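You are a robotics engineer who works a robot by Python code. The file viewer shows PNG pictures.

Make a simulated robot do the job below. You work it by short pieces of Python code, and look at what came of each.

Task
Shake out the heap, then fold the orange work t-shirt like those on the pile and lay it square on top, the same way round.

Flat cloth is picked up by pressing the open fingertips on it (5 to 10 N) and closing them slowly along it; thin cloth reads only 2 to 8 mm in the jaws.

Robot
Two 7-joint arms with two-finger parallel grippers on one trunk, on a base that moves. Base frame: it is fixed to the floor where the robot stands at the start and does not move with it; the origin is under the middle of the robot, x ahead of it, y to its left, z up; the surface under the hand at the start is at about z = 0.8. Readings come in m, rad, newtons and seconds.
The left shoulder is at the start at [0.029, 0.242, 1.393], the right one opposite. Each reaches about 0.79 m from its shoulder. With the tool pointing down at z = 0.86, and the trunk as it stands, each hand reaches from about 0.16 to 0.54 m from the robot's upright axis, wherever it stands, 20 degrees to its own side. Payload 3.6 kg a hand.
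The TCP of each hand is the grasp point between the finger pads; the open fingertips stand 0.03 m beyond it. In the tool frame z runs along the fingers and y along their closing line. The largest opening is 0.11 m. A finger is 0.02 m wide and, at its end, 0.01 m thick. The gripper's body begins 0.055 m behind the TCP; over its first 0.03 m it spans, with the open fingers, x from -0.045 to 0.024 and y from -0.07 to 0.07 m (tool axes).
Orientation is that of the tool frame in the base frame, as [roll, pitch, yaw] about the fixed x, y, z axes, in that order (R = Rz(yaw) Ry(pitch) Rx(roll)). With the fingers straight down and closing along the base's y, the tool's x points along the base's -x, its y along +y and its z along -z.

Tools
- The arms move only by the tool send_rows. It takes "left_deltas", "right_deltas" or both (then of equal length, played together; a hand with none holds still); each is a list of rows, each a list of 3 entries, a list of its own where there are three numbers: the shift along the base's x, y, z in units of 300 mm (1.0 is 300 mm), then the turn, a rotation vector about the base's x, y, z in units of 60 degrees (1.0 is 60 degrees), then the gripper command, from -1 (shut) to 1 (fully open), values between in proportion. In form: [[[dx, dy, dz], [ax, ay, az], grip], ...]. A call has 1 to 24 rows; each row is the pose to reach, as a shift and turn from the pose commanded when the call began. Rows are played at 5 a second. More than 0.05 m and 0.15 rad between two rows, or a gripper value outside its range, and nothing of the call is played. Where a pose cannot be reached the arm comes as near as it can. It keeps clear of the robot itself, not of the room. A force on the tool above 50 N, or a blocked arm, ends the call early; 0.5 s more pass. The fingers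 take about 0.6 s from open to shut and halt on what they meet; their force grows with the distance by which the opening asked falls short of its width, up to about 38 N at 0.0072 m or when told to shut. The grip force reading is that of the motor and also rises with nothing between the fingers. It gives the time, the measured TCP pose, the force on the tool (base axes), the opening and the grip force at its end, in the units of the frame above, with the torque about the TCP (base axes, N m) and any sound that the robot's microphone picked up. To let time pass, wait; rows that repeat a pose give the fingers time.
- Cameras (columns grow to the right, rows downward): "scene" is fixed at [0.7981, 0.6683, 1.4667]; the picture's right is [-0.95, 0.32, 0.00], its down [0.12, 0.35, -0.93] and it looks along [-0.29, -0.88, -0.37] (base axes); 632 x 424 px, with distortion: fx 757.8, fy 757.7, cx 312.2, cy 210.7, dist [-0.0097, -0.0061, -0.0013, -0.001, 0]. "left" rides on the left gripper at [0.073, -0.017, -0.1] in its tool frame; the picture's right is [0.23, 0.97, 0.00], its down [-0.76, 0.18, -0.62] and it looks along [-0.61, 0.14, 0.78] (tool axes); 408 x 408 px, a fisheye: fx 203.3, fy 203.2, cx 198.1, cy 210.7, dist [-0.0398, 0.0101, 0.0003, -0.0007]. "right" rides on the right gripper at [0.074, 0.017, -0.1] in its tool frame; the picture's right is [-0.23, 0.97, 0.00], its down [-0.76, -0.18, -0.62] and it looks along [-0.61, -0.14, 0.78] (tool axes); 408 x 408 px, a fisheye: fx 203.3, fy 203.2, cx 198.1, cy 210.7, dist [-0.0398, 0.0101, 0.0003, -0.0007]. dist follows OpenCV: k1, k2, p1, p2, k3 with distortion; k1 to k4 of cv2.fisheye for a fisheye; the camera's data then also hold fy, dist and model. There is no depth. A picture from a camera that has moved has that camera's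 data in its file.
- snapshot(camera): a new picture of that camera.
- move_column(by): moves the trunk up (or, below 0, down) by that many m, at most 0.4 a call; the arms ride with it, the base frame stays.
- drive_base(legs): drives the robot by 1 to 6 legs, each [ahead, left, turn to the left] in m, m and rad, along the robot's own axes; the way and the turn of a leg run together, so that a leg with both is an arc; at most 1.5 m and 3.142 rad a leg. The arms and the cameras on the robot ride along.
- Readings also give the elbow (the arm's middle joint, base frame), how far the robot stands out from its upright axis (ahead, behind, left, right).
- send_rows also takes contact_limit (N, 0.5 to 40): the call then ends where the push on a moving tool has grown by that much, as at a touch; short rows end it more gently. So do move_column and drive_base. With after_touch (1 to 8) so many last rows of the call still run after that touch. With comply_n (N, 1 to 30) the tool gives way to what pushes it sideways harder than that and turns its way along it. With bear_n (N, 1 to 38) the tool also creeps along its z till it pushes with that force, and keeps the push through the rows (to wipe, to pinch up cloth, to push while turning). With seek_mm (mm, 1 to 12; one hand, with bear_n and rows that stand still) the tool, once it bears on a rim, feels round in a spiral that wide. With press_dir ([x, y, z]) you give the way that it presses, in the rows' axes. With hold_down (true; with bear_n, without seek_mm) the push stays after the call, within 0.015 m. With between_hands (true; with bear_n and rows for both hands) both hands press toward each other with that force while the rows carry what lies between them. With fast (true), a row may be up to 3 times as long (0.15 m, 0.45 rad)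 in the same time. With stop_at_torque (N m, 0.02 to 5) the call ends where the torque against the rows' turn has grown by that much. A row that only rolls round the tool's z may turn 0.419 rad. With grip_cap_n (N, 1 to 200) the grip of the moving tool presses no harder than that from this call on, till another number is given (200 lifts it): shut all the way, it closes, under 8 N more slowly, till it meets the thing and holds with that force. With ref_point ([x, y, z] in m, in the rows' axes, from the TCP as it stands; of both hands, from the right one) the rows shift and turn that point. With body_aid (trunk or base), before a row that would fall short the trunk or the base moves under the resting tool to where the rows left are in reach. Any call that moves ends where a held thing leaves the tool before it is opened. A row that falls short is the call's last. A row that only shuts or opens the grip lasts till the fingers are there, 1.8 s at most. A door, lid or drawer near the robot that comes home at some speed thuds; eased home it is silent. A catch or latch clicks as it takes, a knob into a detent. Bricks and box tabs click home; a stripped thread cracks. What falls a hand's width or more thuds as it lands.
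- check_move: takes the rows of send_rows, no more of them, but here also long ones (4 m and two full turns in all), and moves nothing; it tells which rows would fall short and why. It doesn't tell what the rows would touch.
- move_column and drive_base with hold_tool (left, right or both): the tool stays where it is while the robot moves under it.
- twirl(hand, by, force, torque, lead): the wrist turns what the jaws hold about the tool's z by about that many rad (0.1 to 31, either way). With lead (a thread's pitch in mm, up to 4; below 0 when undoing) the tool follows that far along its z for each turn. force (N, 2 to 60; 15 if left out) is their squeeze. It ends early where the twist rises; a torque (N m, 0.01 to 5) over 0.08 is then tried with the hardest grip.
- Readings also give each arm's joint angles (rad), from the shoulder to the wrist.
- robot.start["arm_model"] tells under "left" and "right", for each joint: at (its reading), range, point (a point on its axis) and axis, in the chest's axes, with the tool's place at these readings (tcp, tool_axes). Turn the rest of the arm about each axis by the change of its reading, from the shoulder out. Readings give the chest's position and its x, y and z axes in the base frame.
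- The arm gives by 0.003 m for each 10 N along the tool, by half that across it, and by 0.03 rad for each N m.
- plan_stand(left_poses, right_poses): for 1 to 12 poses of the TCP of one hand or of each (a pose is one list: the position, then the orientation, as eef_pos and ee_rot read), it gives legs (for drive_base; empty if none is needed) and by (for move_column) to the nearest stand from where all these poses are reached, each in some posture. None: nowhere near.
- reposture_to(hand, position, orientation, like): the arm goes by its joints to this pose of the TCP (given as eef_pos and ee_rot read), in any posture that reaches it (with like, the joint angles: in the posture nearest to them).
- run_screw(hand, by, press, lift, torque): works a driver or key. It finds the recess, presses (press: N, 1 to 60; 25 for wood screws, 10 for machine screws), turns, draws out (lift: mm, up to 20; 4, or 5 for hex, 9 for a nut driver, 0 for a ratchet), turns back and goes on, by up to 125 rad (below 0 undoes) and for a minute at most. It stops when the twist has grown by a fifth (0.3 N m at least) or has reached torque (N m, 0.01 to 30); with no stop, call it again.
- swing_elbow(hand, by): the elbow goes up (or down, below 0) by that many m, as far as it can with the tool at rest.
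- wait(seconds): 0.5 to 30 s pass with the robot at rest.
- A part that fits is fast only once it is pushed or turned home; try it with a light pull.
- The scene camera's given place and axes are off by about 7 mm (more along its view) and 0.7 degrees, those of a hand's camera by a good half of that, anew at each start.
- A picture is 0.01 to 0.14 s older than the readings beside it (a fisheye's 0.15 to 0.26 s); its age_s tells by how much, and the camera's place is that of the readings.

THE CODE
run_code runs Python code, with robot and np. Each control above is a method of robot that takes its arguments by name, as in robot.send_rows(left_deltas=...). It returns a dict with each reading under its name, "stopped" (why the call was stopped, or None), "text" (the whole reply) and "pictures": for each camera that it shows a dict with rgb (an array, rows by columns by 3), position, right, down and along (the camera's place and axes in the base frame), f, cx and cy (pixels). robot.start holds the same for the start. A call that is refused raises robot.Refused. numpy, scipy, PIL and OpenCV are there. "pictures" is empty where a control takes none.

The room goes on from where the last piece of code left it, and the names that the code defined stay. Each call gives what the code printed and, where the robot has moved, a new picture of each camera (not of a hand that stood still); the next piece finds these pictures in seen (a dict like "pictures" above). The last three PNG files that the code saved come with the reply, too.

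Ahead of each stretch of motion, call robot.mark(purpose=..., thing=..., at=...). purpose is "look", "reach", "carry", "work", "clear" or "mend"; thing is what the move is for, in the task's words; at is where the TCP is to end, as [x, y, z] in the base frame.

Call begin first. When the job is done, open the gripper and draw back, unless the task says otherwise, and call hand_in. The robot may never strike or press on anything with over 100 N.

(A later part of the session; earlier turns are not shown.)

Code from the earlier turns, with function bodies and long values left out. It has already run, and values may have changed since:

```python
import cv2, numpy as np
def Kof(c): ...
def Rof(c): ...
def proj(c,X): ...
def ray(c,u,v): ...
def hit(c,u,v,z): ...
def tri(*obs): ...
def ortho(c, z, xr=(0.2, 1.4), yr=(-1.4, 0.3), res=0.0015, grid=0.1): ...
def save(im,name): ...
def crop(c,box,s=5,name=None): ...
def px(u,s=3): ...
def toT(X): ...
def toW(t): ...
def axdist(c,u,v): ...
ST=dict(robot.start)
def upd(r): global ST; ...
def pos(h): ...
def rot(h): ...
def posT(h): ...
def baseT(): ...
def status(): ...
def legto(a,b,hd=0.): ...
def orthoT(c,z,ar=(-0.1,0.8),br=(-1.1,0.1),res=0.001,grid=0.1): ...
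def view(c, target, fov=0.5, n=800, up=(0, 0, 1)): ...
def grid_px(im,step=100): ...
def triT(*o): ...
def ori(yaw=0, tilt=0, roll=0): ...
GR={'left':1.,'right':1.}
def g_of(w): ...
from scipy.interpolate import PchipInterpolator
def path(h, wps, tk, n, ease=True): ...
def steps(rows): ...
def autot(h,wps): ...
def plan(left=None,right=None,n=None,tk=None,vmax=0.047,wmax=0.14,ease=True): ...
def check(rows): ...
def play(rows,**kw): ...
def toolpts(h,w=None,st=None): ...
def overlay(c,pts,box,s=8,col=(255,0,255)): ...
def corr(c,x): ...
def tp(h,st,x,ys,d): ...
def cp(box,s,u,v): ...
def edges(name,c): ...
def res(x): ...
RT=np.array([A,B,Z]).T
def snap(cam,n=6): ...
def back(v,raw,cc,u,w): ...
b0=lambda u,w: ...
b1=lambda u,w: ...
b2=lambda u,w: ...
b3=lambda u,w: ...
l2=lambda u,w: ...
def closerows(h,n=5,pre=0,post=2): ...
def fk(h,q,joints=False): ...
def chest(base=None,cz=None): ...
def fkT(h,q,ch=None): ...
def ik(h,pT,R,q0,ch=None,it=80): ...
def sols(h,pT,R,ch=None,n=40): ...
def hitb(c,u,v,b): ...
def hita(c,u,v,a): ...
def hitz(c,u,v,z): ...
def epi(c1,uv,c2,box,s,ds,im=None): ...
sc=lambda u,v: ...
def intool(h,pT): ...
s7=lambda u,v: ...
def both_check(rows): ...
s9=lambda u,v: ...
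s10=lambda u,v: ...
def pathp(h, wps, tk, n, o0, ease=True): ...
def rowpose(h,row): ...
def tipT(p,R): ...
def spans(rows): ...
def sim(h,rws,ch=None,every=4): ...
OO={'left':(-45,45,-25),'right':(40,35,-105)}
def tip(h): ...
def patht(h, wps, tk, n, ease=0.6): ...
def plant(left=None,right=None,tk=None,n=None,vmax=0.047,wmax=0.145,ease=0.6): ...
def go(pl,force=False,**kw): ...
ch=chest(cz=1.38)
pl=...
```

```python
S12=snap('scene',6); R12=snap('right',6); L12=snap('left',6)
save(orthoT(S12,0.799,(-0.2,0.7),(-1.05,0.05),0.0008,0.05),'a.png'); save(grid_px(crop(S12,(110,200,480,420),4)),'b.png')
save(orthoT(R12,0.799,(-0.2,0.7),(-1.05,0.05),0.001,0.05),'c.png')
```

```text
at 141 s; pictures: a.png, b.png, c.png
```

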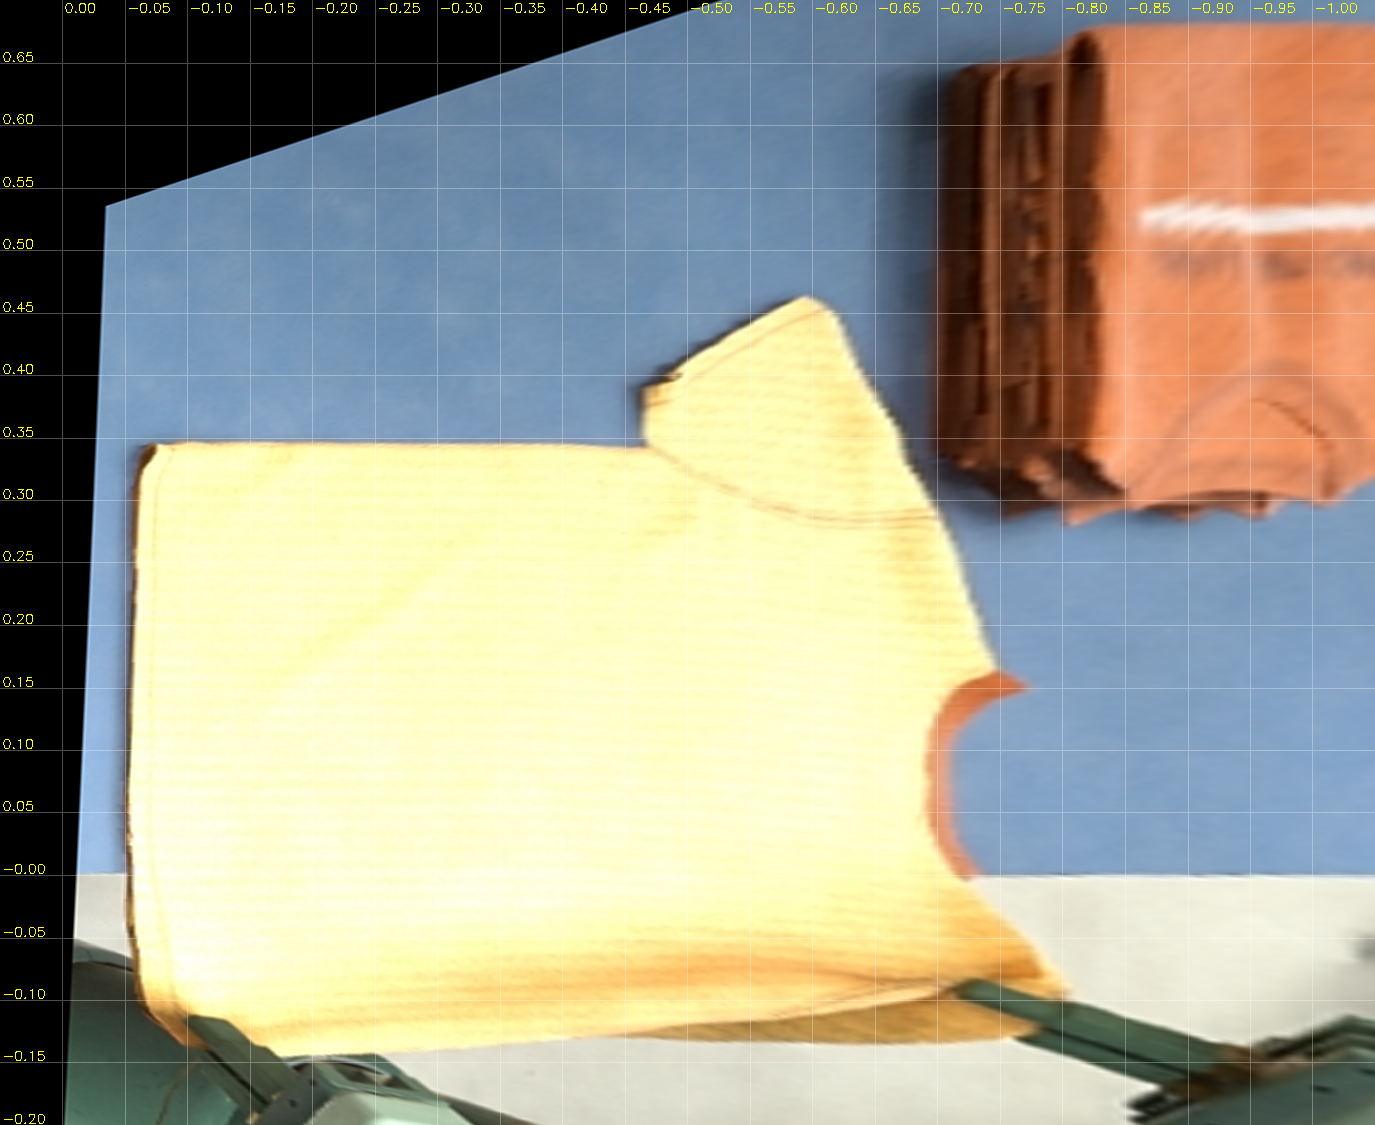

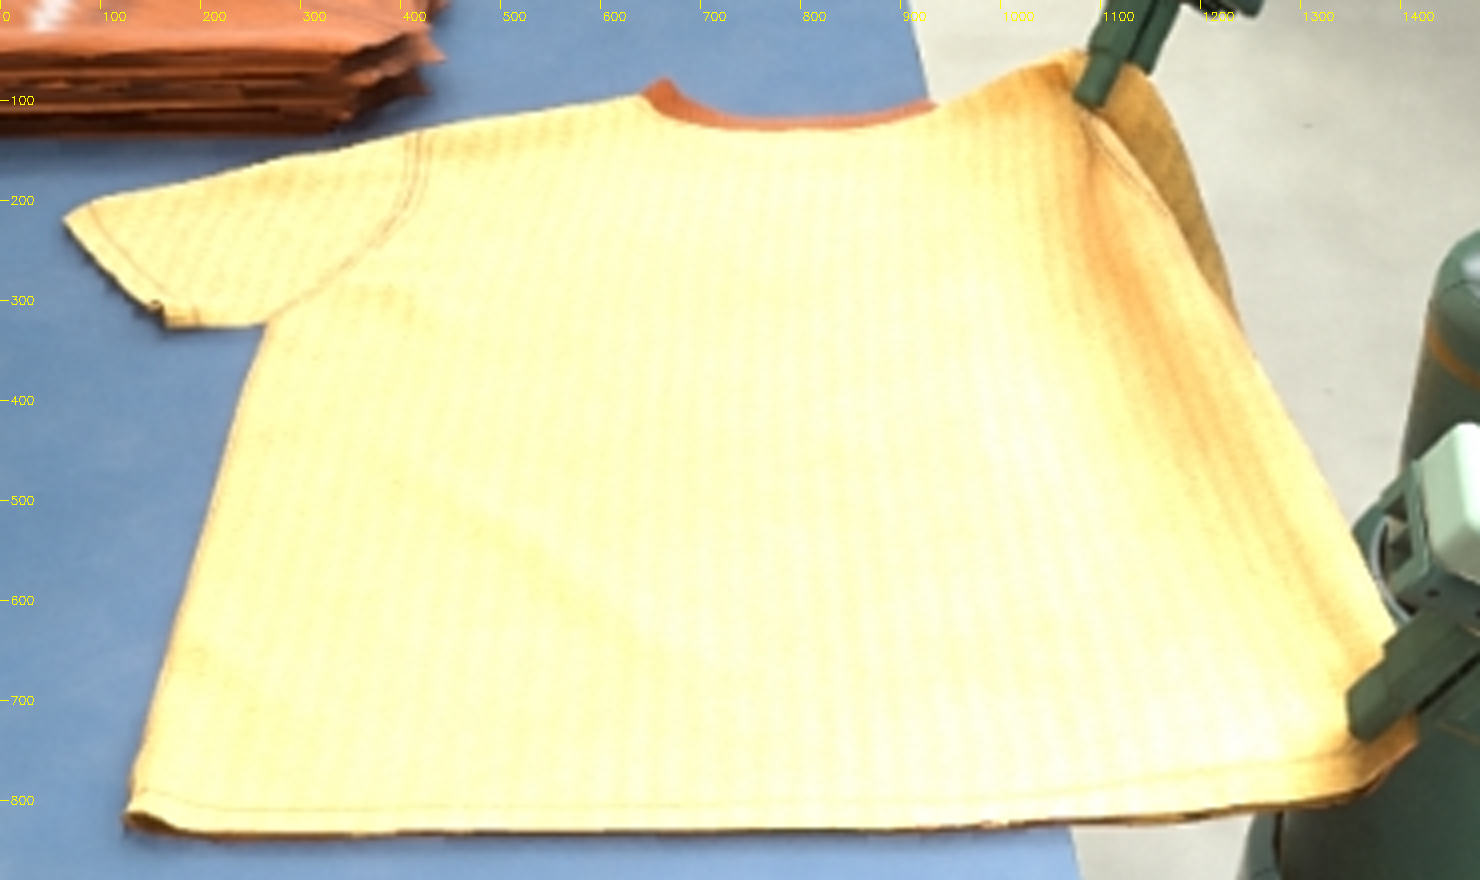

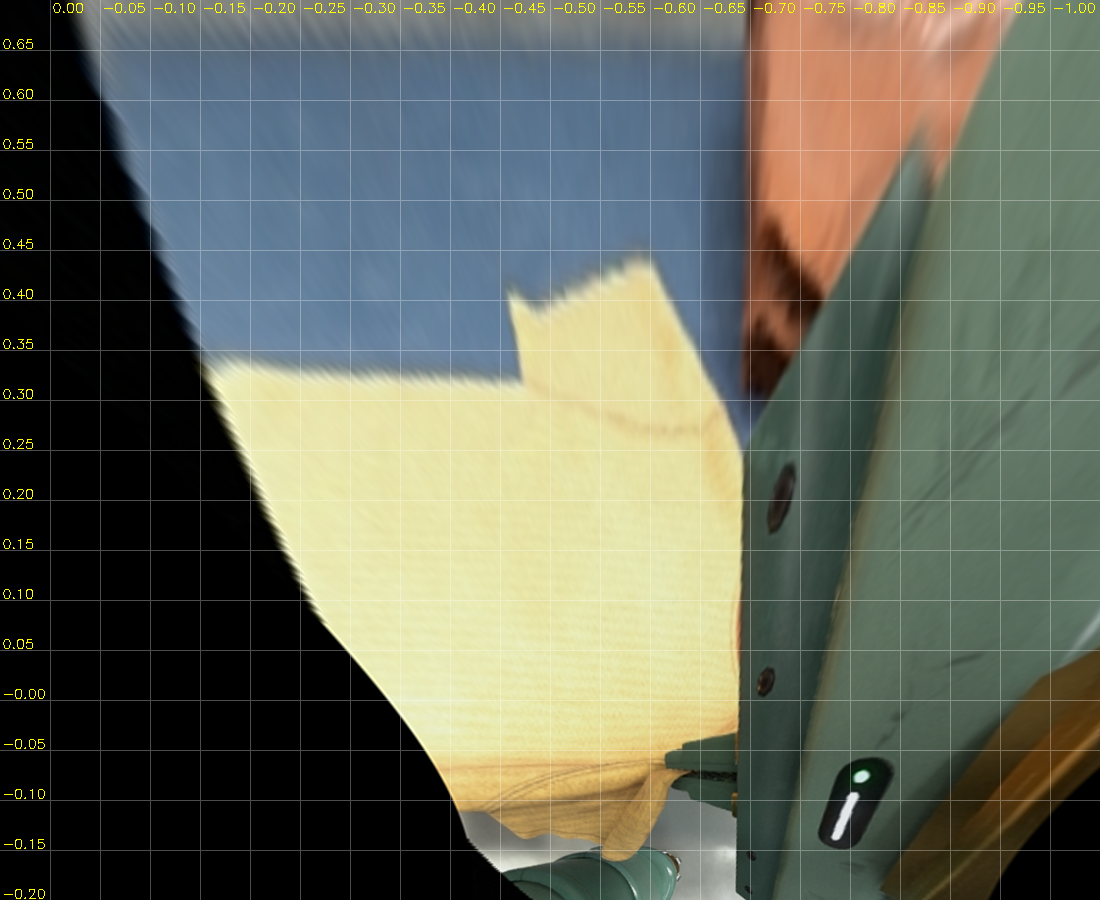

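```python
robot.mark(purpose='mend',thing='t-shirt (lay it farther from the edge)',at=toW([0.0,-0.605,0.85]).tolist())
pl=plant(left=[([0.04,-0.05,1.02],(-30,45,-60),None),([0.28,-0.03,1.27],(-18,63,-73),None),([0.52,-0.02,1.385],(-8,80,-85),None)],
         right=[([0.06,-0.62,1.02],(42,48,-112),None),([0.30,-0.60,1.275],(25,65,-95),None),([0.535,-0.59,1.39],(12,80,-80),None)],n=22,ease=0.5)
print(steps(pl[0]['left']),steps(pl[0]['right']))
if go(pl):
    upd(robot.drive_base(legs=[legto(-0.222,-0.37,baseT()[2])])); status(); print(tip('left'),tip('right'))
```

```text
(np.float64(0.04307174609971676), np.float64(0.05321262781918482)) (np.float64(0.04368742054110291), np.float64(0.05719906854036371))
22 rows: every row is in reach
stopped None t 146.4 base [-0.292 -0.37  -0.019] chest z 1.4029
left T [ 0.492  -0.0156  1.3902] z [ 0.97 -0.14 -0.18] y [0.18 0.06 0.98] F [ 1.6 -1.2 -1.9] w 0.0029 gf 9.2 elb [ 0.03 -0.01  1.36] q [ 1.35  0.45 -0.56  0.68  1.16 -0.6  -1.64]
right T [ 0.5068 -0.5947  1.3955] z [ 0.96  0.21 -0.18] y [0.13 0.2  0.97] F [ 0.2  1.  -0.3] w 0.0029 gf 27.0 elb [ 0.04 -0.66  1.37] q [ 1.42  0.19 -0.65  0.58  0.96 -0.53  1.42]
tips [ 0.521 -0.02   1.385] [ 0.536 -0.588  1.39 ]
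stopped None t 148.8 base [-0.225 -0.375 -0.01 ] chest z 1.4032
left T [ 0.5635 -0.0172  1.389 ] z [ 0.97 -0.14 -0.18] y [0.19 0.06 0.98] F [ 1.2 -1.4 -1.7] w 0.0029 gf 9.8 elb [ 0.1  -0.01  1.36] q [ 1.34  0.45 -0.56  0.68  1.16 -0.6  -1.64]
right T [ 0.577  -0.5972  1.3941] z [ 0.96  0.21 -0.18] y [0.14 0.2  0.97] F [ 0.   1.  -0.4] w 0.0029 gf 27.2 elb [ 0.11 -0.66  1.37] q [ 1.42  0.19 -0.65  0.58  0.96 -0.53  1.42]
[ 0.59269601 -0.02131206  1.38373031] [ 0.60584628 -0.59104142  1.38877061]
at 149 s; pictures: scene, right, left
```

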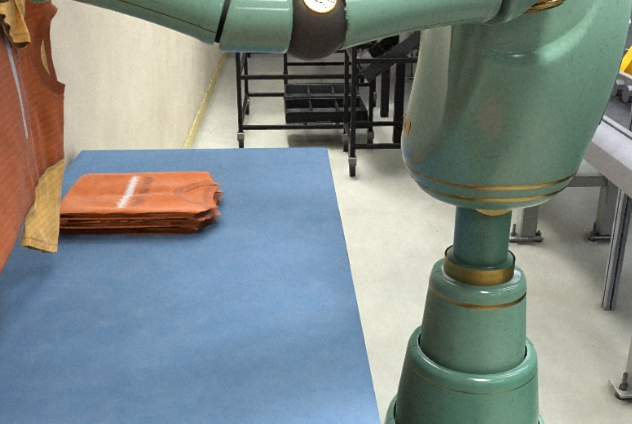

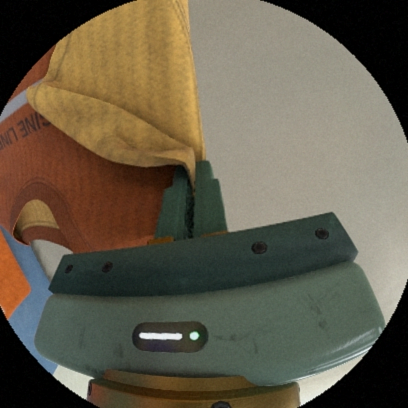

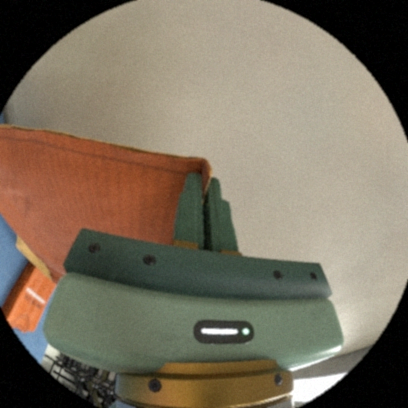

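```python
pl=plant(left=[([0.295,-0.02,1.11],(-20,58,-70),None),([0.043,-0.02,0.945],(-35,40,-55),None),([-0.027,-0.02,0.835],(-35,35,-55),None)],
         right=[([0.32,-0.59,1.11],(28,60,-98),None),([0.078,-0.59,0.945],(45,45,-115),None),([0.008,-0.59,0.835],(50,42,-120),None)],n=24,ease=0.4)
robot.mark(purpose='work',thing='t-shirt (lay it flat)',at=toW([-0.005,-0.605,0.857]).tolist())
if go(pl):
    S13=snap('scene',6); R13=snap('right',4); L13=snap('left',6)
    save(orthoT(S13,0.799,(-0.15,0.7),(-1.0,0.05),0.0008,0.05),'a.png'); save(grid_px(crop(S13,(70,190,440,424),4)),'b.png')
    crop(L13,(180,80,408,280),4,'c.png')
```

```text
24 rows: every row is in reach
stopped None t 155.8 base [-0.225 -0.375 -0.01 ] chest z 1.402
left T [-0.0427 -0.0097  0.8612] z [ 0.47 -0.33 -0.82] y [0.88 0.09 0.47] F [ 0.5 -1.1 -1.2] w 0.0029 gf 9.2 elb [-0.28  0.13  1.25] q [-0.68  1.03 -0.41  1.74  0.61 -0.09 -0.96]
right T [-0.0068 -0.605   0.8592] z [ 0.43  0.51 -0.74] y [0.79 0.17 0.58] F [ 0.5  1.7 -0.1] w 0.0029 gf 27.3 elb [-0.25 -0.84  1.2 ] q [-0.3   0.89 -0.74  1.77  0.78 -0.23  1.79]
tips [-0.028 -0.02   0.837] [ 0.006 -0.59   0.837]
at 156 s; pictures: scene, right, left, a.png, b.png, c.png
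```

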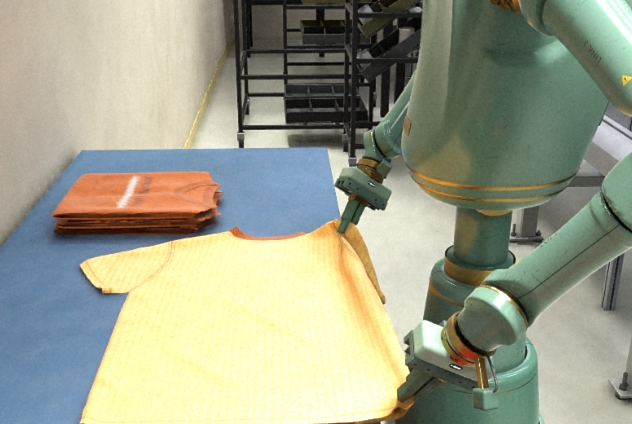

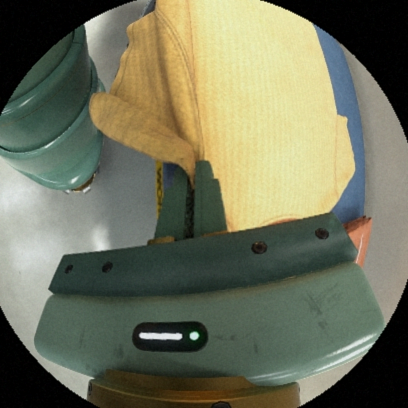

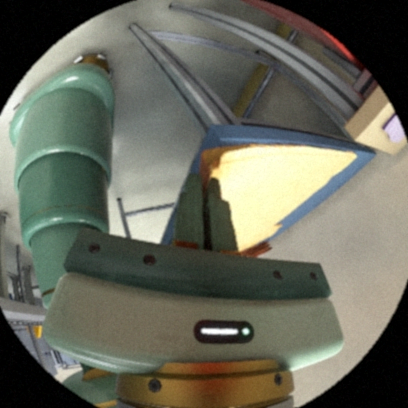

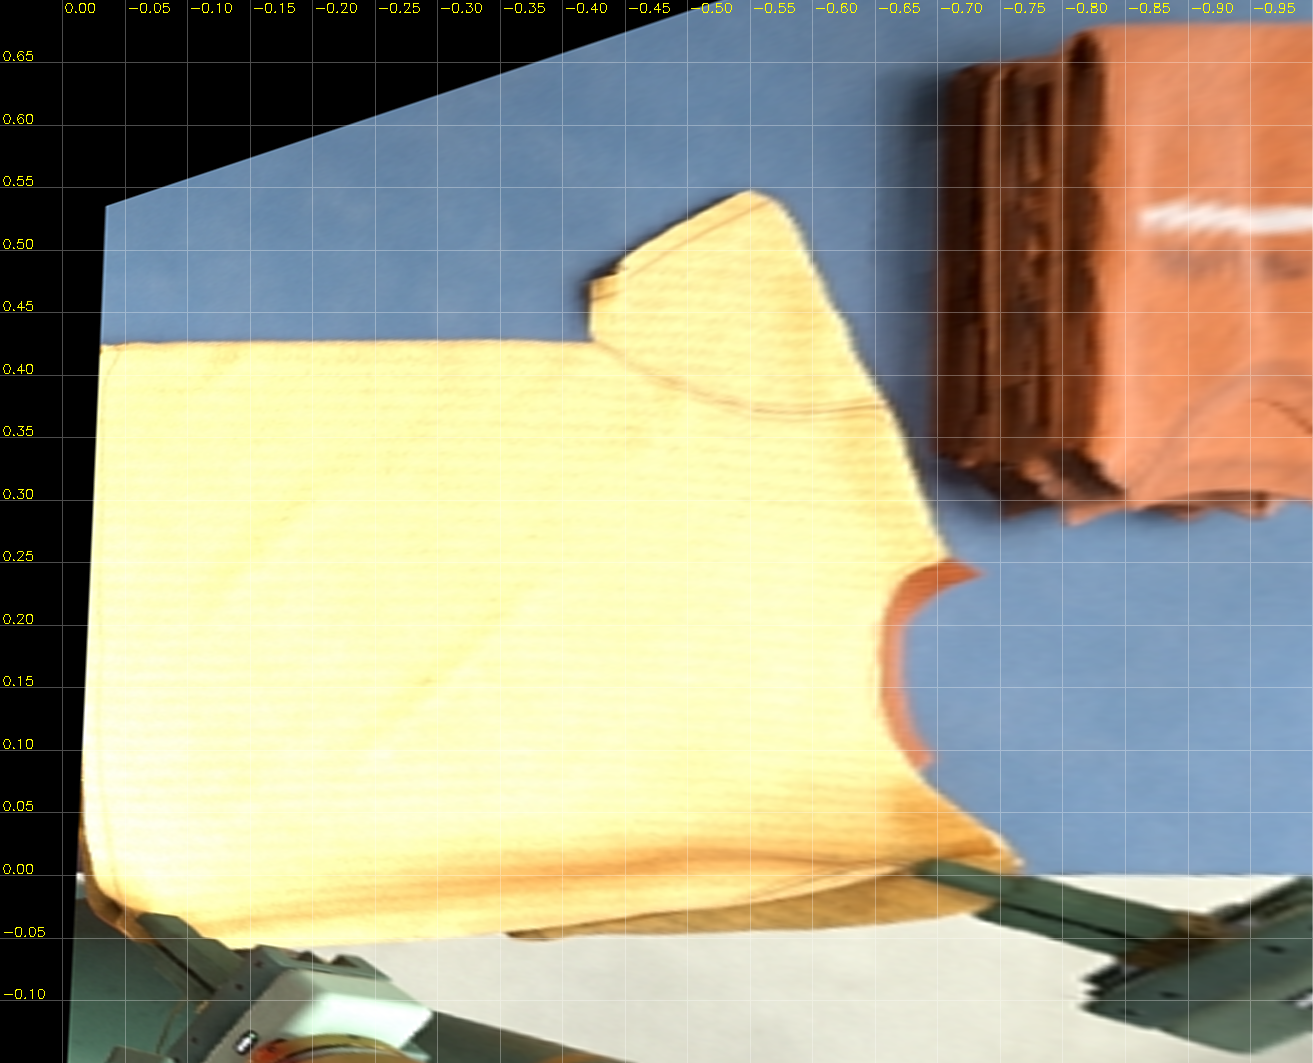

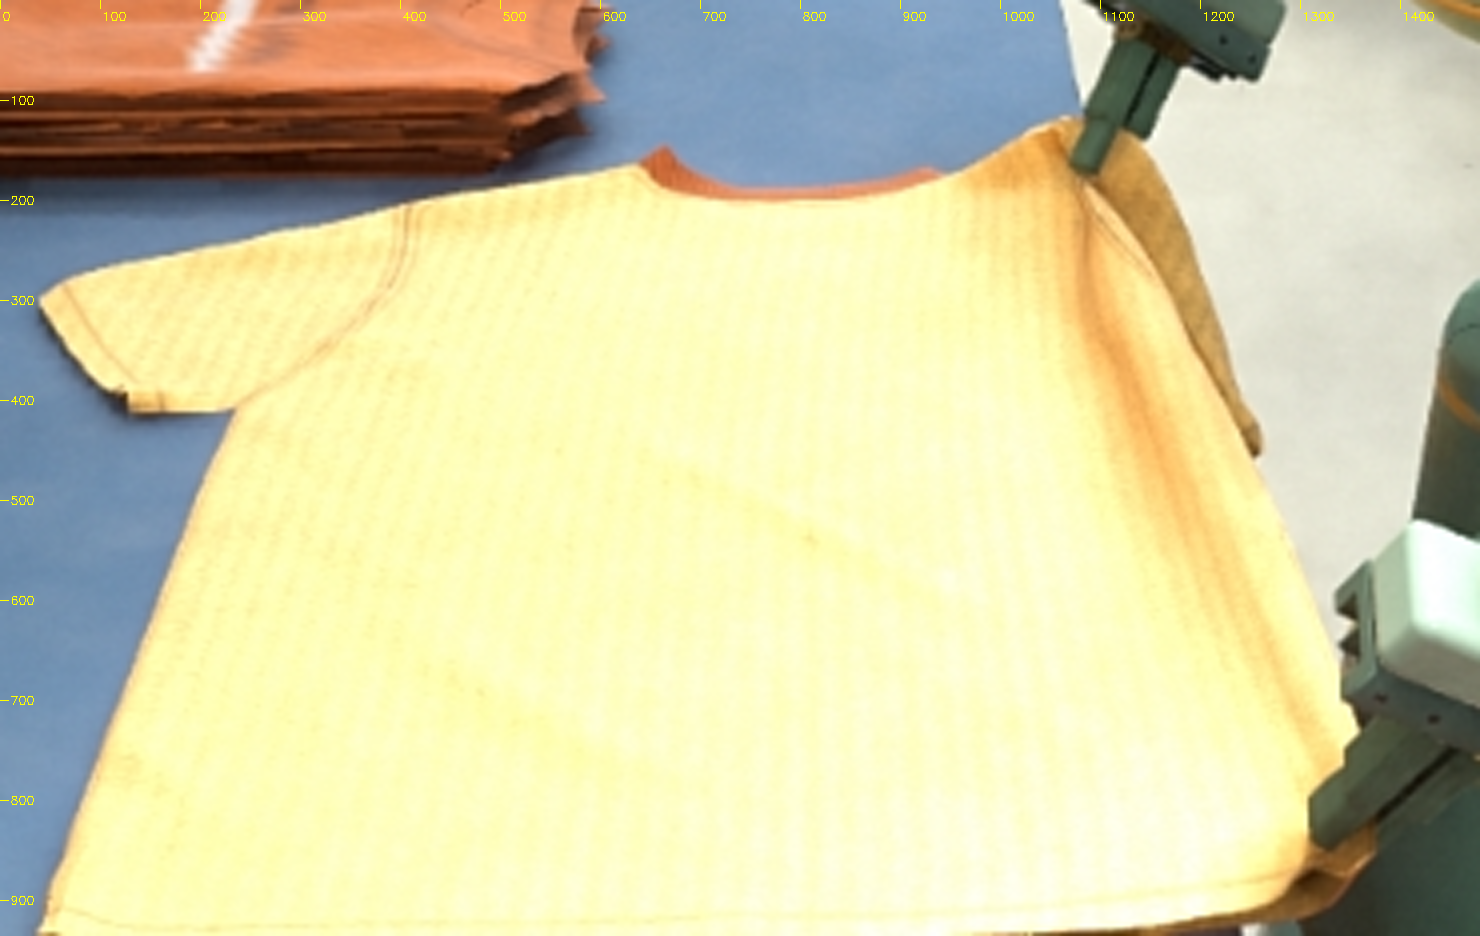

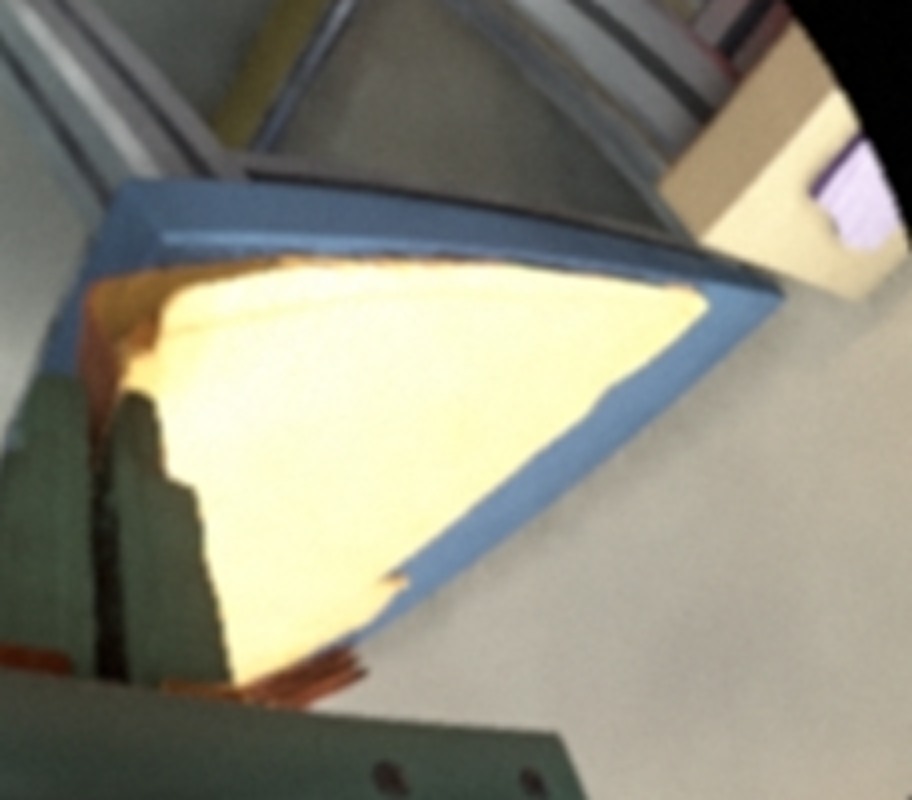

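```python
pl=plant(left=[([0.02,-0.021,0.885],(-60,28,-30),None),([0.06,-0.022,0.875],(-85,25,-5),None),([0.088,-0.023,0.83],(-105,25,15),None)],
         right=[([0.06,-0.588,0.915],(65,38,-135),None),([0.145,-0.584,0.905],(80,35,-150),None),([0.195,-0.58,0.835],(90,33,-160),None)],n=14,ease=0.6)
print(spans(pl[0]))
robot.mark(purpose='work',thing='t-shirt (fold the near side)',at=toW([0.195,-0.596,0.86]).tolist())
if go(pl):
    S14=snap('scene',4); R14=snap('right',4)
    save(orthoT(S14,0.802,(-0.15,0.7),(-1.0,0.05),0.0008,0.05),'a.png'); save(grid_px(crop(S14,(70,190,440,424),4)),'b.png')
```

```text
[0.571 0.57  0.57  0.57  0.569 0.569 0.569 0.569 0.569 0.569 0.569 0.568
 0.568 0.567]
14 rows: every row is in reach
stopped None t 159.5 base [-0.225 -0.375 -0.01 ] chest z 1.4025
left T [ 0.0914 -0.0108  0.8568] z [-0.11 -0.41 -0.91] y [ 0.99 -0.03 -0.11] F [ 0.9  0.6 -0.8] w 0.0029 gf 9.4 elb [-0.11  0.11  1.21] q [ 0.35  0.94 -0.99  1.25  1.91 -1.15 -1.29]
right T [ 0.1945 -0.596   0.8595] z [ 0.    0.54 -0.84] y [0.94 0.28 0.18] F [0.1 1.3 0. ] w 0.0029 gf 27.6 elb [-0.04 -0.76  1.17] q [ 0.55  0.55 -0.96  1.    1.84 -1.16  1.53]
tips [ 0.088 -0.023  0.83 ] [ 0.195 -0.58   0.834]
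at 160 s; pictures: scene, right, left, a.png, b.png
```

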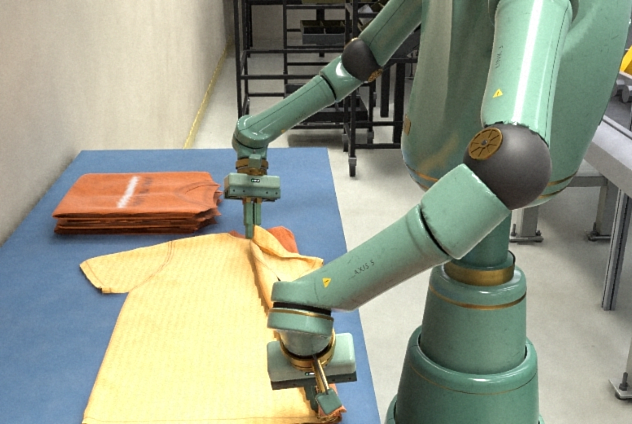

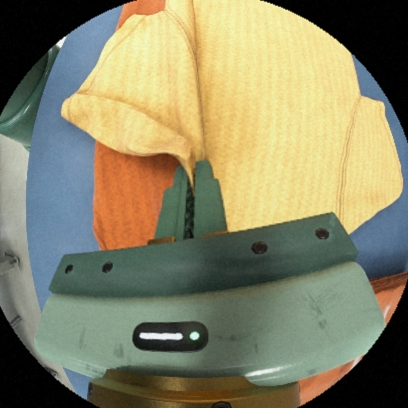

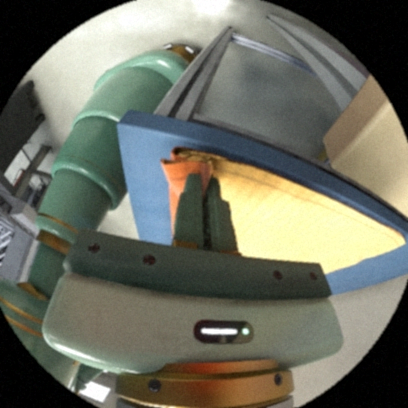

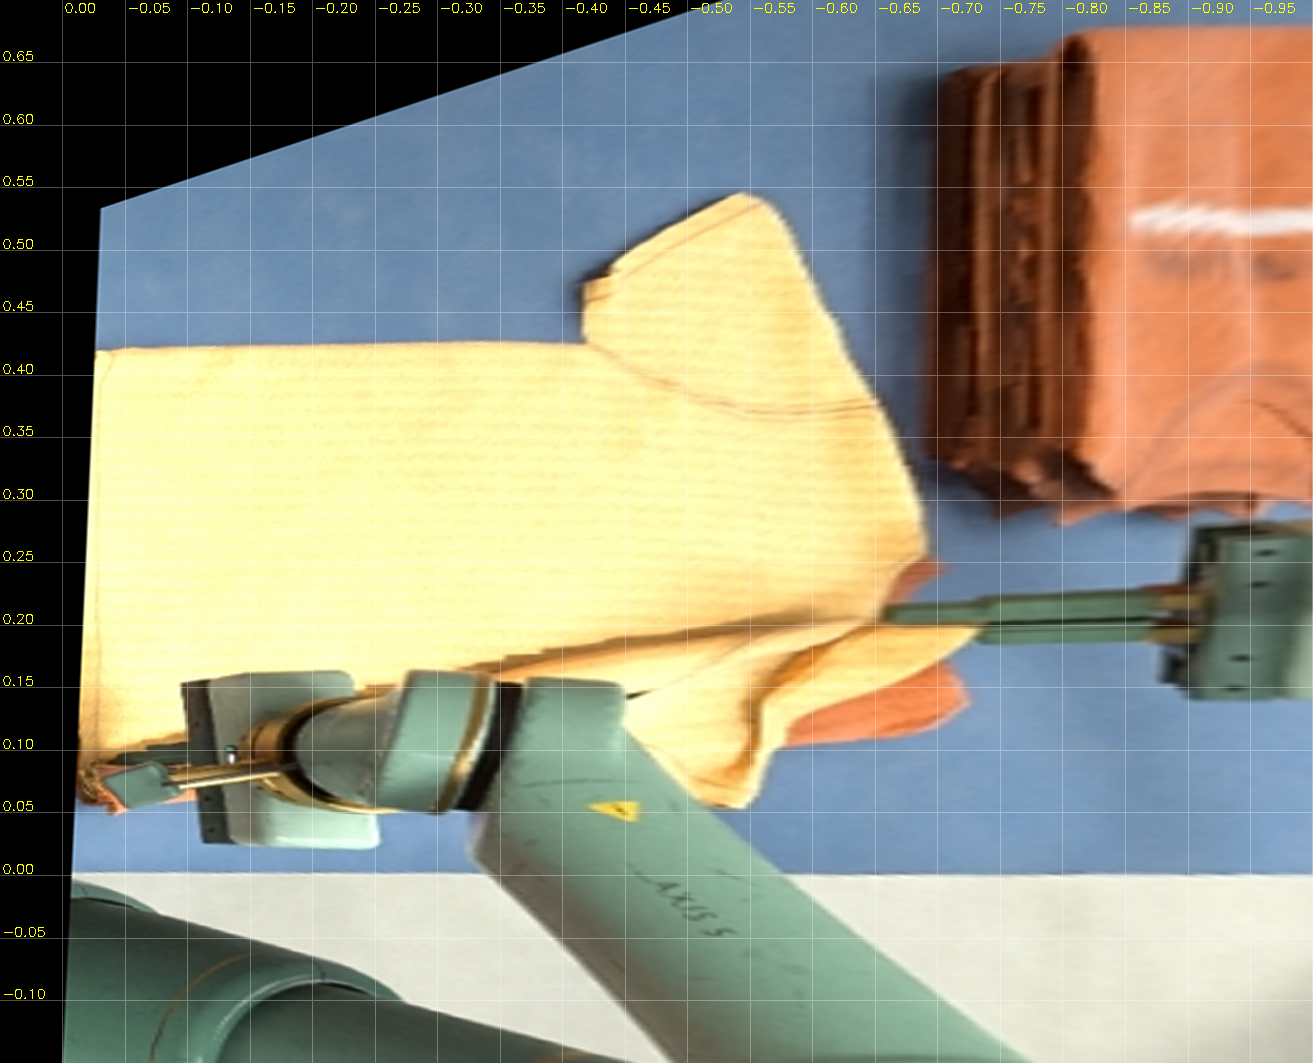

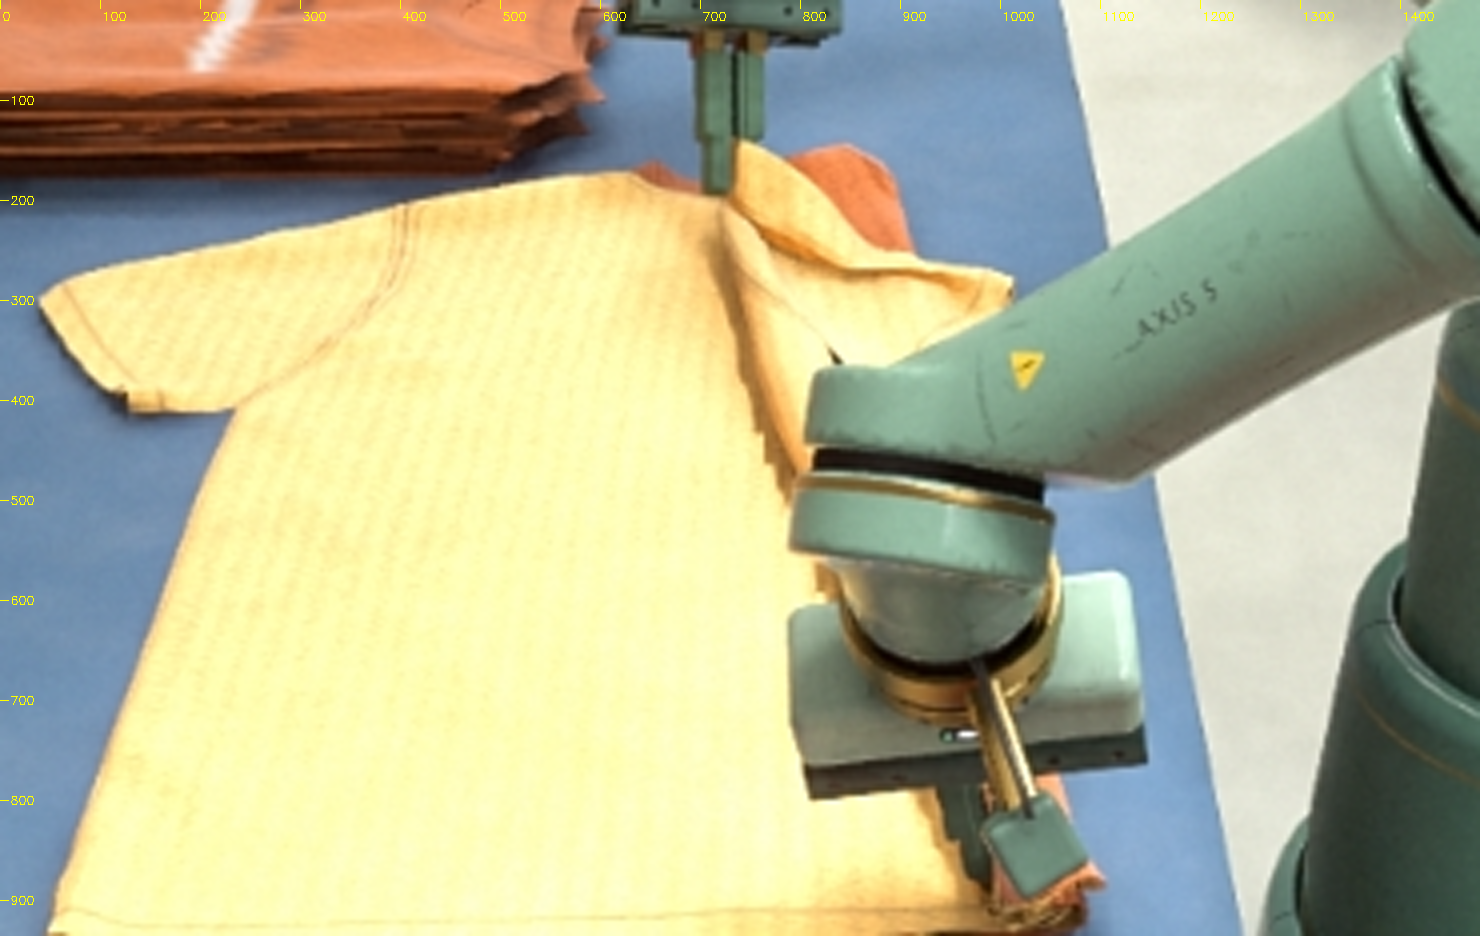

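```python
t0=tip('right'); zt=RT.T@rot('right').apply([0,0,1])
pl=plant(right=[(t0+[0.004,0,0],None,g_of(0.025)),(t0+[0.006,0,0]-zt*0.045,None,g_of(0.035)),([0.12,-0.575,0.895],(80,20,-158),g_of(0.045)),([0.065,-0.545,0.875],(90,8,-170),g_of(0.045))],n=12,tk=[0.18,0.45,0.75,1],ease=0.2)
print(steps(pl[0]['right']))
robot.mark(purpose='reach',thing='t-shirt (near sleeve cuff)',at=toW([0.065,-0.54,0.825]).tolist())
if go(pl):
    S14=snap('scene',4); R14=snap('right',6)
    save(orthoT(R14,0.802,(-0.05,0.35),(-0.8,-0.3),0.0005,0.02),'a.png'); save(grid_px(crop(S14,(200,190,380,320),7)),'b.png')
```

```text
(np.float64(0.03486155477539842), np.float64(0.10324352819629957))
12 rows: every row is in reach
stopped None t 162.7 base [-0.225 -0.375 -0.01 ] chest z 1.4024
left T [ 0.0915 -0.0106  0.8568] z [-0.11 -0.41 -0.91] y [ 0.99 -0.03 -0.11] F [ 1.1  0.6 -0.5] w 0.0029 gf 10.1 elb [-0.11  0.11  1.21] q [ 0.35  0.94 -0.99  1.26  1.91 -1.15 -1.28]
right T [ 0.0662 -0.5496  0.9044] z [-0.    0.14 -0.99] y [0.98 0.18 0.02] F [0.6 0.3 0. ] w 0.045 gf 0.0 elb [-0.09 -0.81  1.18] q [ 0.45  0.74 -1.21  1.85  1.17 -1.45  2.83]
tips [ 0.088 -0.023  0.83 ] [ 0.066 -0.545  0.875]
at 163 s; pictures: scene, right, a.png, b.png
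```

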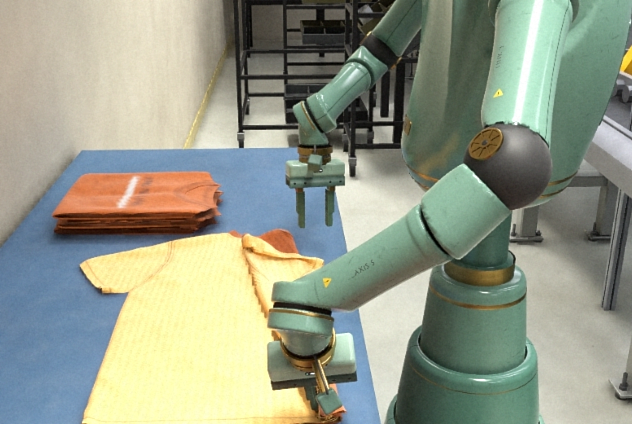

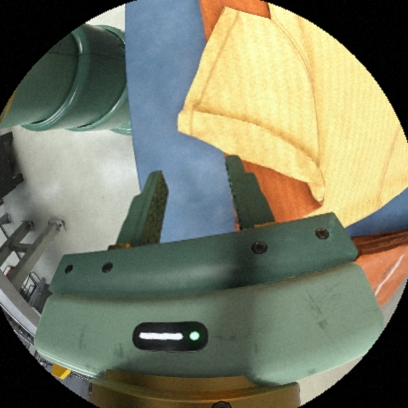

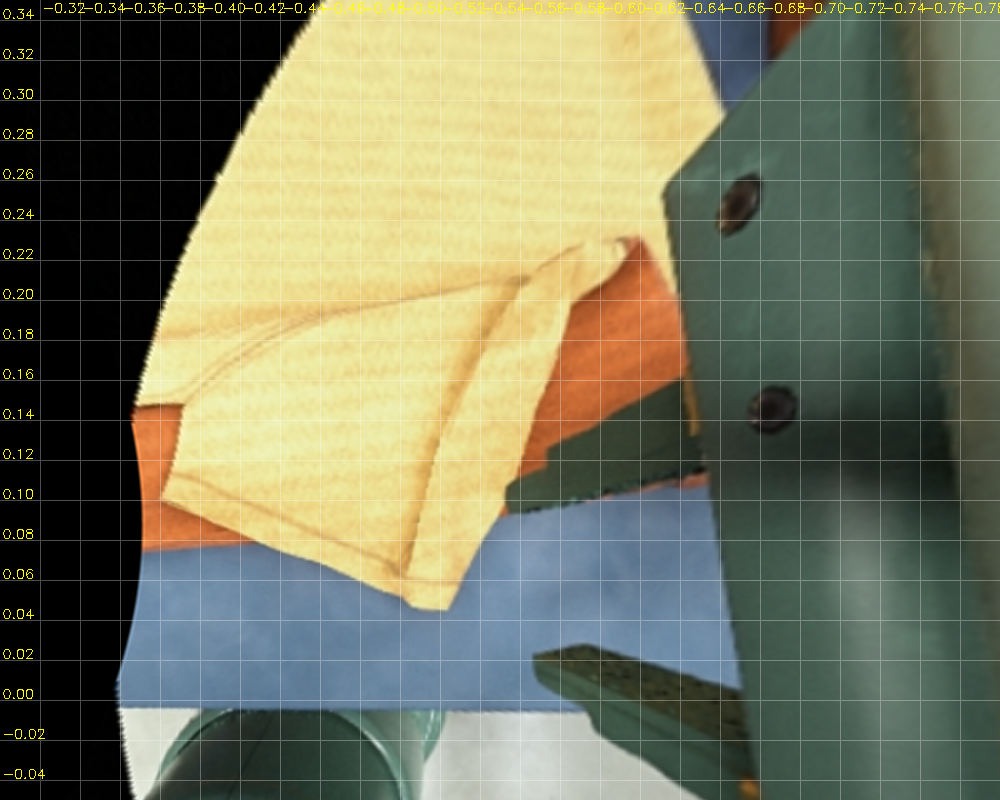

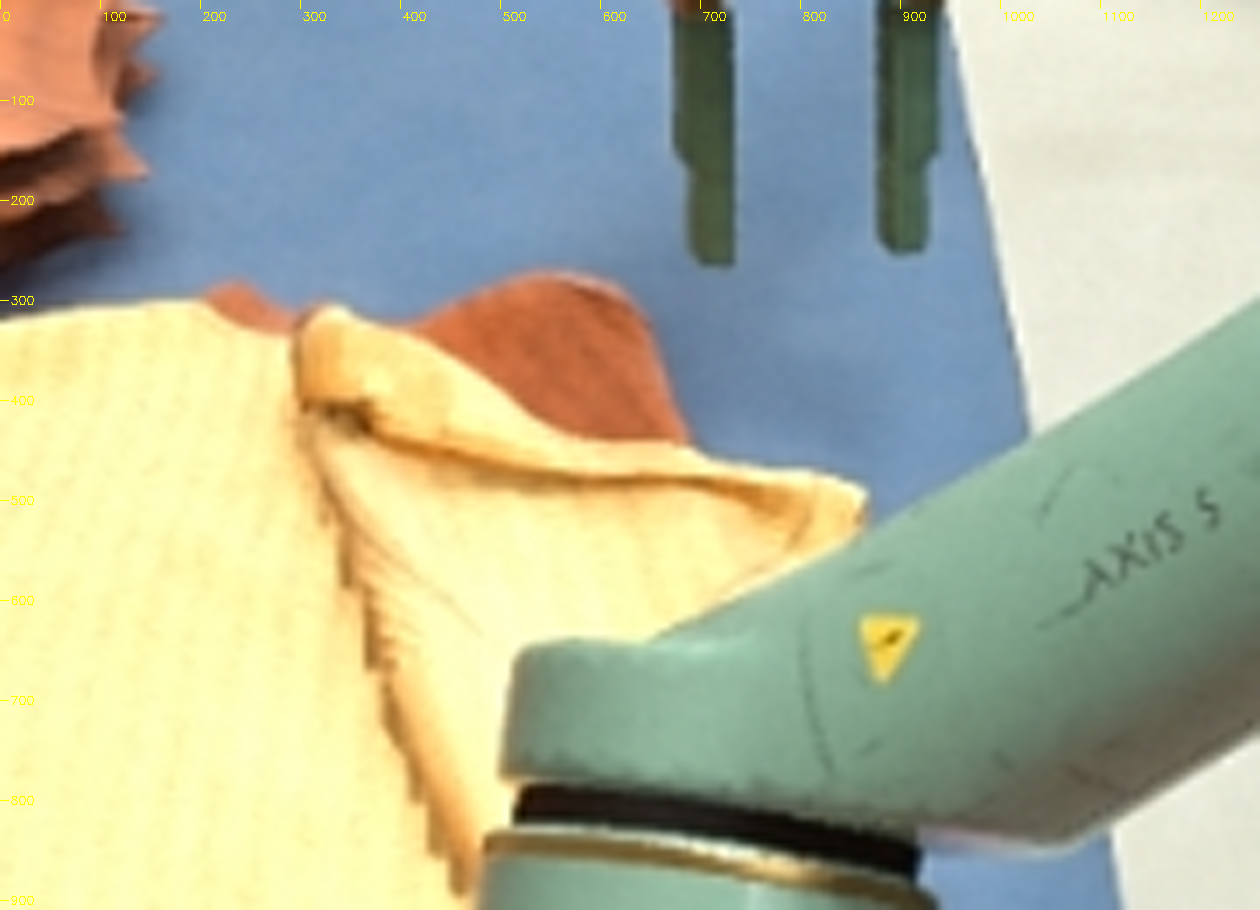

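```python
print(triT((R14,178,129),(S14,*cp((200,190),7,866,495))))
pl=plant(right=[([0.063,-0.50,0.845],(90,2,-122),g_of(0.05)),([0.062,-0.497,0.803],(90,0,-112),g_of(0.05))],ease=0.6)
if go(pl):
    play({'right':closerows('right',5,pre=2,post=2)},bear_n=6); status(); print(tip('right'))
    R15=snap('right',4); crop(R15,(90,40,320,250),5,'a.png')
```

```text
(array([ 0.05 , -0.521,  0.81 ]), array([0.0035, 0.0035]))
9 rows: every row is in reach
stopped None t 165.3 base [-0.225 -0.375 -0.01 ] chest z 1.4031
left T [ 0.0915 -0.0105  0.8567] z [-0.11 -0.41 -0.91] y [ 0.99 -0.03 -0.11] F [ 1.   0.7 -0.7] w 0.0029 gf 8.9 elb [-0.11  0.11  1.22] q [ 0.35  0.94 -0.99  1.25  1.91 -1.15 -1.29]
right T [ 0.0618 -0.4971  0.8332] z [-0.  0. -1.] y [0.38 0.92 0.  ] F [ 0.  -0.1  0.4] w 0.0482 gf 0.0 elb [-0.05 -0.73  1.15] q [ 0.55  0.47 -1.47  1.52  1.03 -1.4   1.98]
tips [ 0.088 -0.023  0.83 ] [ 0.062 -0.497  0.803]
stopped None t 168.0 base [-0.225 -0.375 -0.01 ] chest z 1.4031
left T [ 0.0914 -0.0106  0.8567] z [-0.11 -0.41 -0.91] y [ 0.99 -0.03 -0.11] F [ 0.7  0.7 -0.7] w 0.0029 gf 9.6 elb [-0.11  0.11  1.22] q [ 0.35  0.94 -0.99  1.25  1.91 -1.15 -1.29]
right T [ 0.0622 -0.4958  0.831 ] z [-0.  0. -1.] y [ 0.38  0.93 -0.  ] F [0.7 0.6 6.4] w 0.004 gf 37.9 elb [-0.05 -0.73  1.15] q [ 0.55  0.46 -1.47  1.51  1.02 -1.4   1.97]
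[ 0.0620897  -0.49579238  0.80100007]
at 168 s; pictures: scene, right, a.png
```

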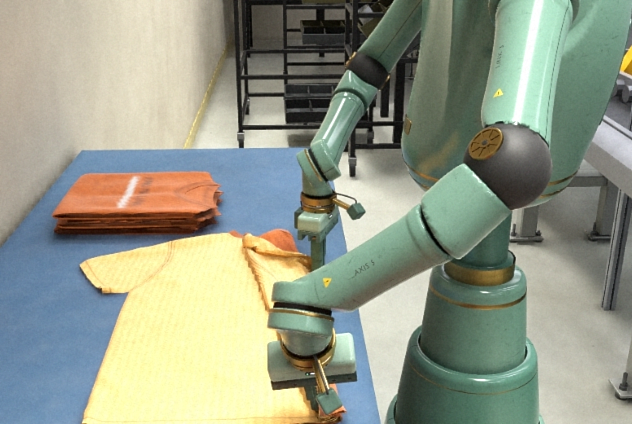

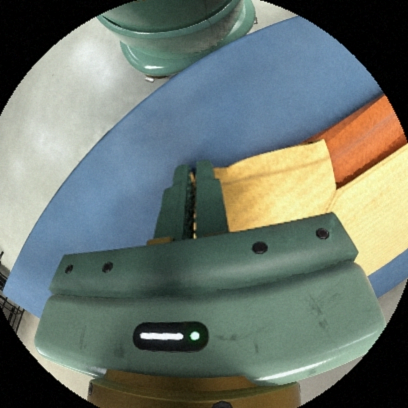

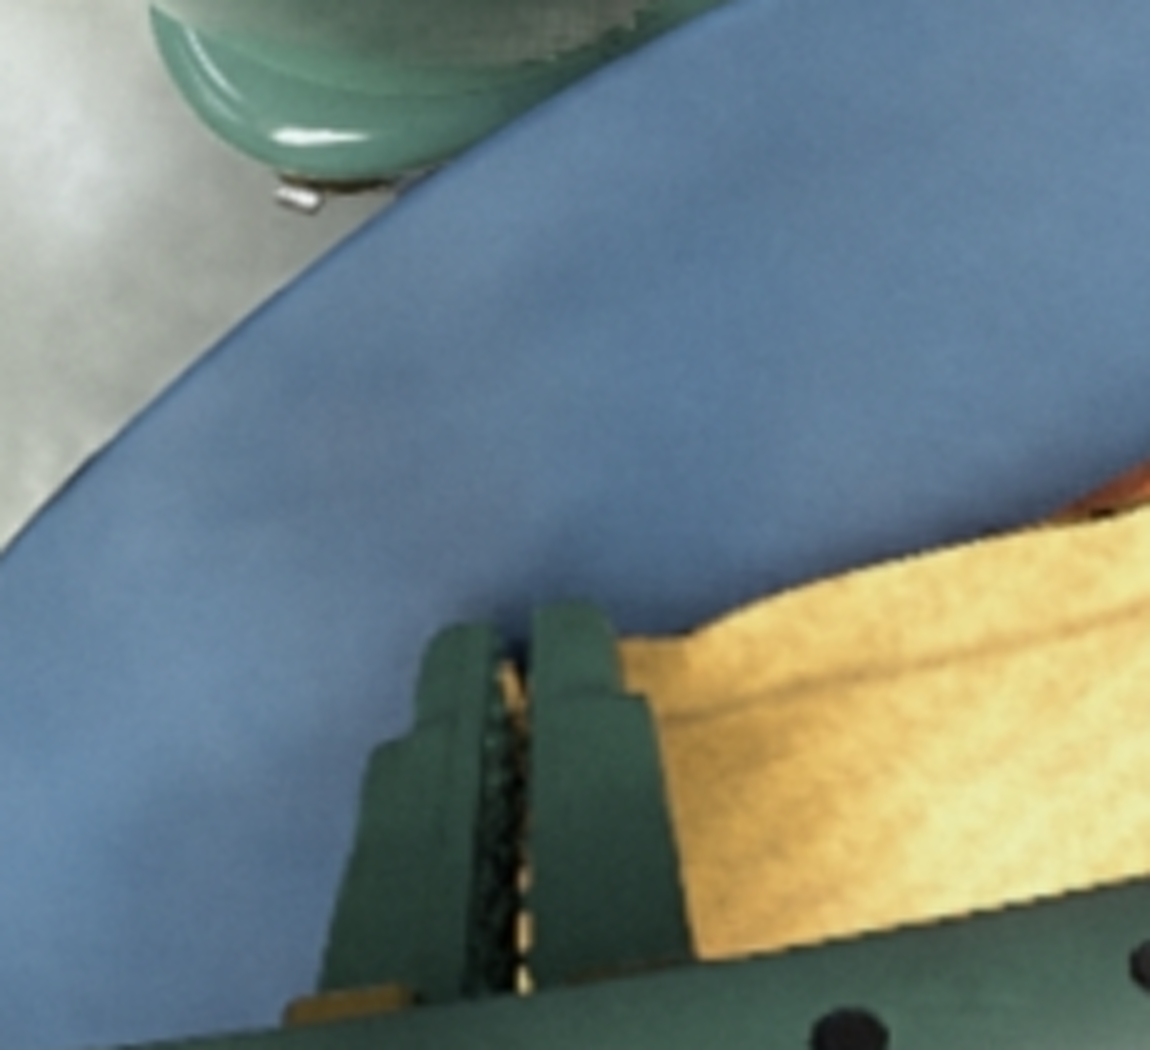

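```python
OO['right']=(180,0,-202)
pl=plant(right=[([0.045,-0.515,0.92],(180,0,-200),None),([0.005,-0.54,0.995],(180,0,-195),None),([0.12,-0.54,0.925],(180,15,-192),None),([0.238,-0.54,0.825],(180,28,-190),None)],
         left=[([0.055,-0.023,0.855],(-105,18,15),None),([0.02,-0.023,0.868],(-120,12,30),None),([0.055,-0.023,0.848],(-160,25,70),None),([0.088,-0.023,0.821],(-175,40,85),None)],n=20,tk=[0.25,0.45,0.72,1],ease=0.5)
print(steps(pl[0]['left']),steps(pl[0]['right']))
robot.mark(purpose='work',thing='t-shirt (fold the near side)',at=toW([0.252,-0.54,0.852]).tolist())
if go(pl):
    S14=snap('scene',4); R14=snap('right',4); L14=snap('left',6)
    save(orthoT(R14,0.803,(-0.05,0.45),(-0.8,0.0),0.0007,0.05),'a.png'); save(grid_px(crop(S14,(70,190,440,424),4)),'b.png')
    save(orthoT(L14,0.803,(-0.05,0.45),(-0.6,0.1),0.0007,0.05),'c.png')
```

```text
(np.float64(0.013260555286124716), np.float64(0.0817475774103629)) (np.float64(0.03859051184676687), np.float64(0.07112798383337902))
20 rows: right hand would fall short: row 18, 19, 20 (row 18: the arm is stretched; short by 0.005 m and 0.0 rad; the last pose is in reach with the trunk moved by -0.2 m; with body_aid the robot looks for a place from which the rows are in reach)
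at 168 s; pictures: scene
```

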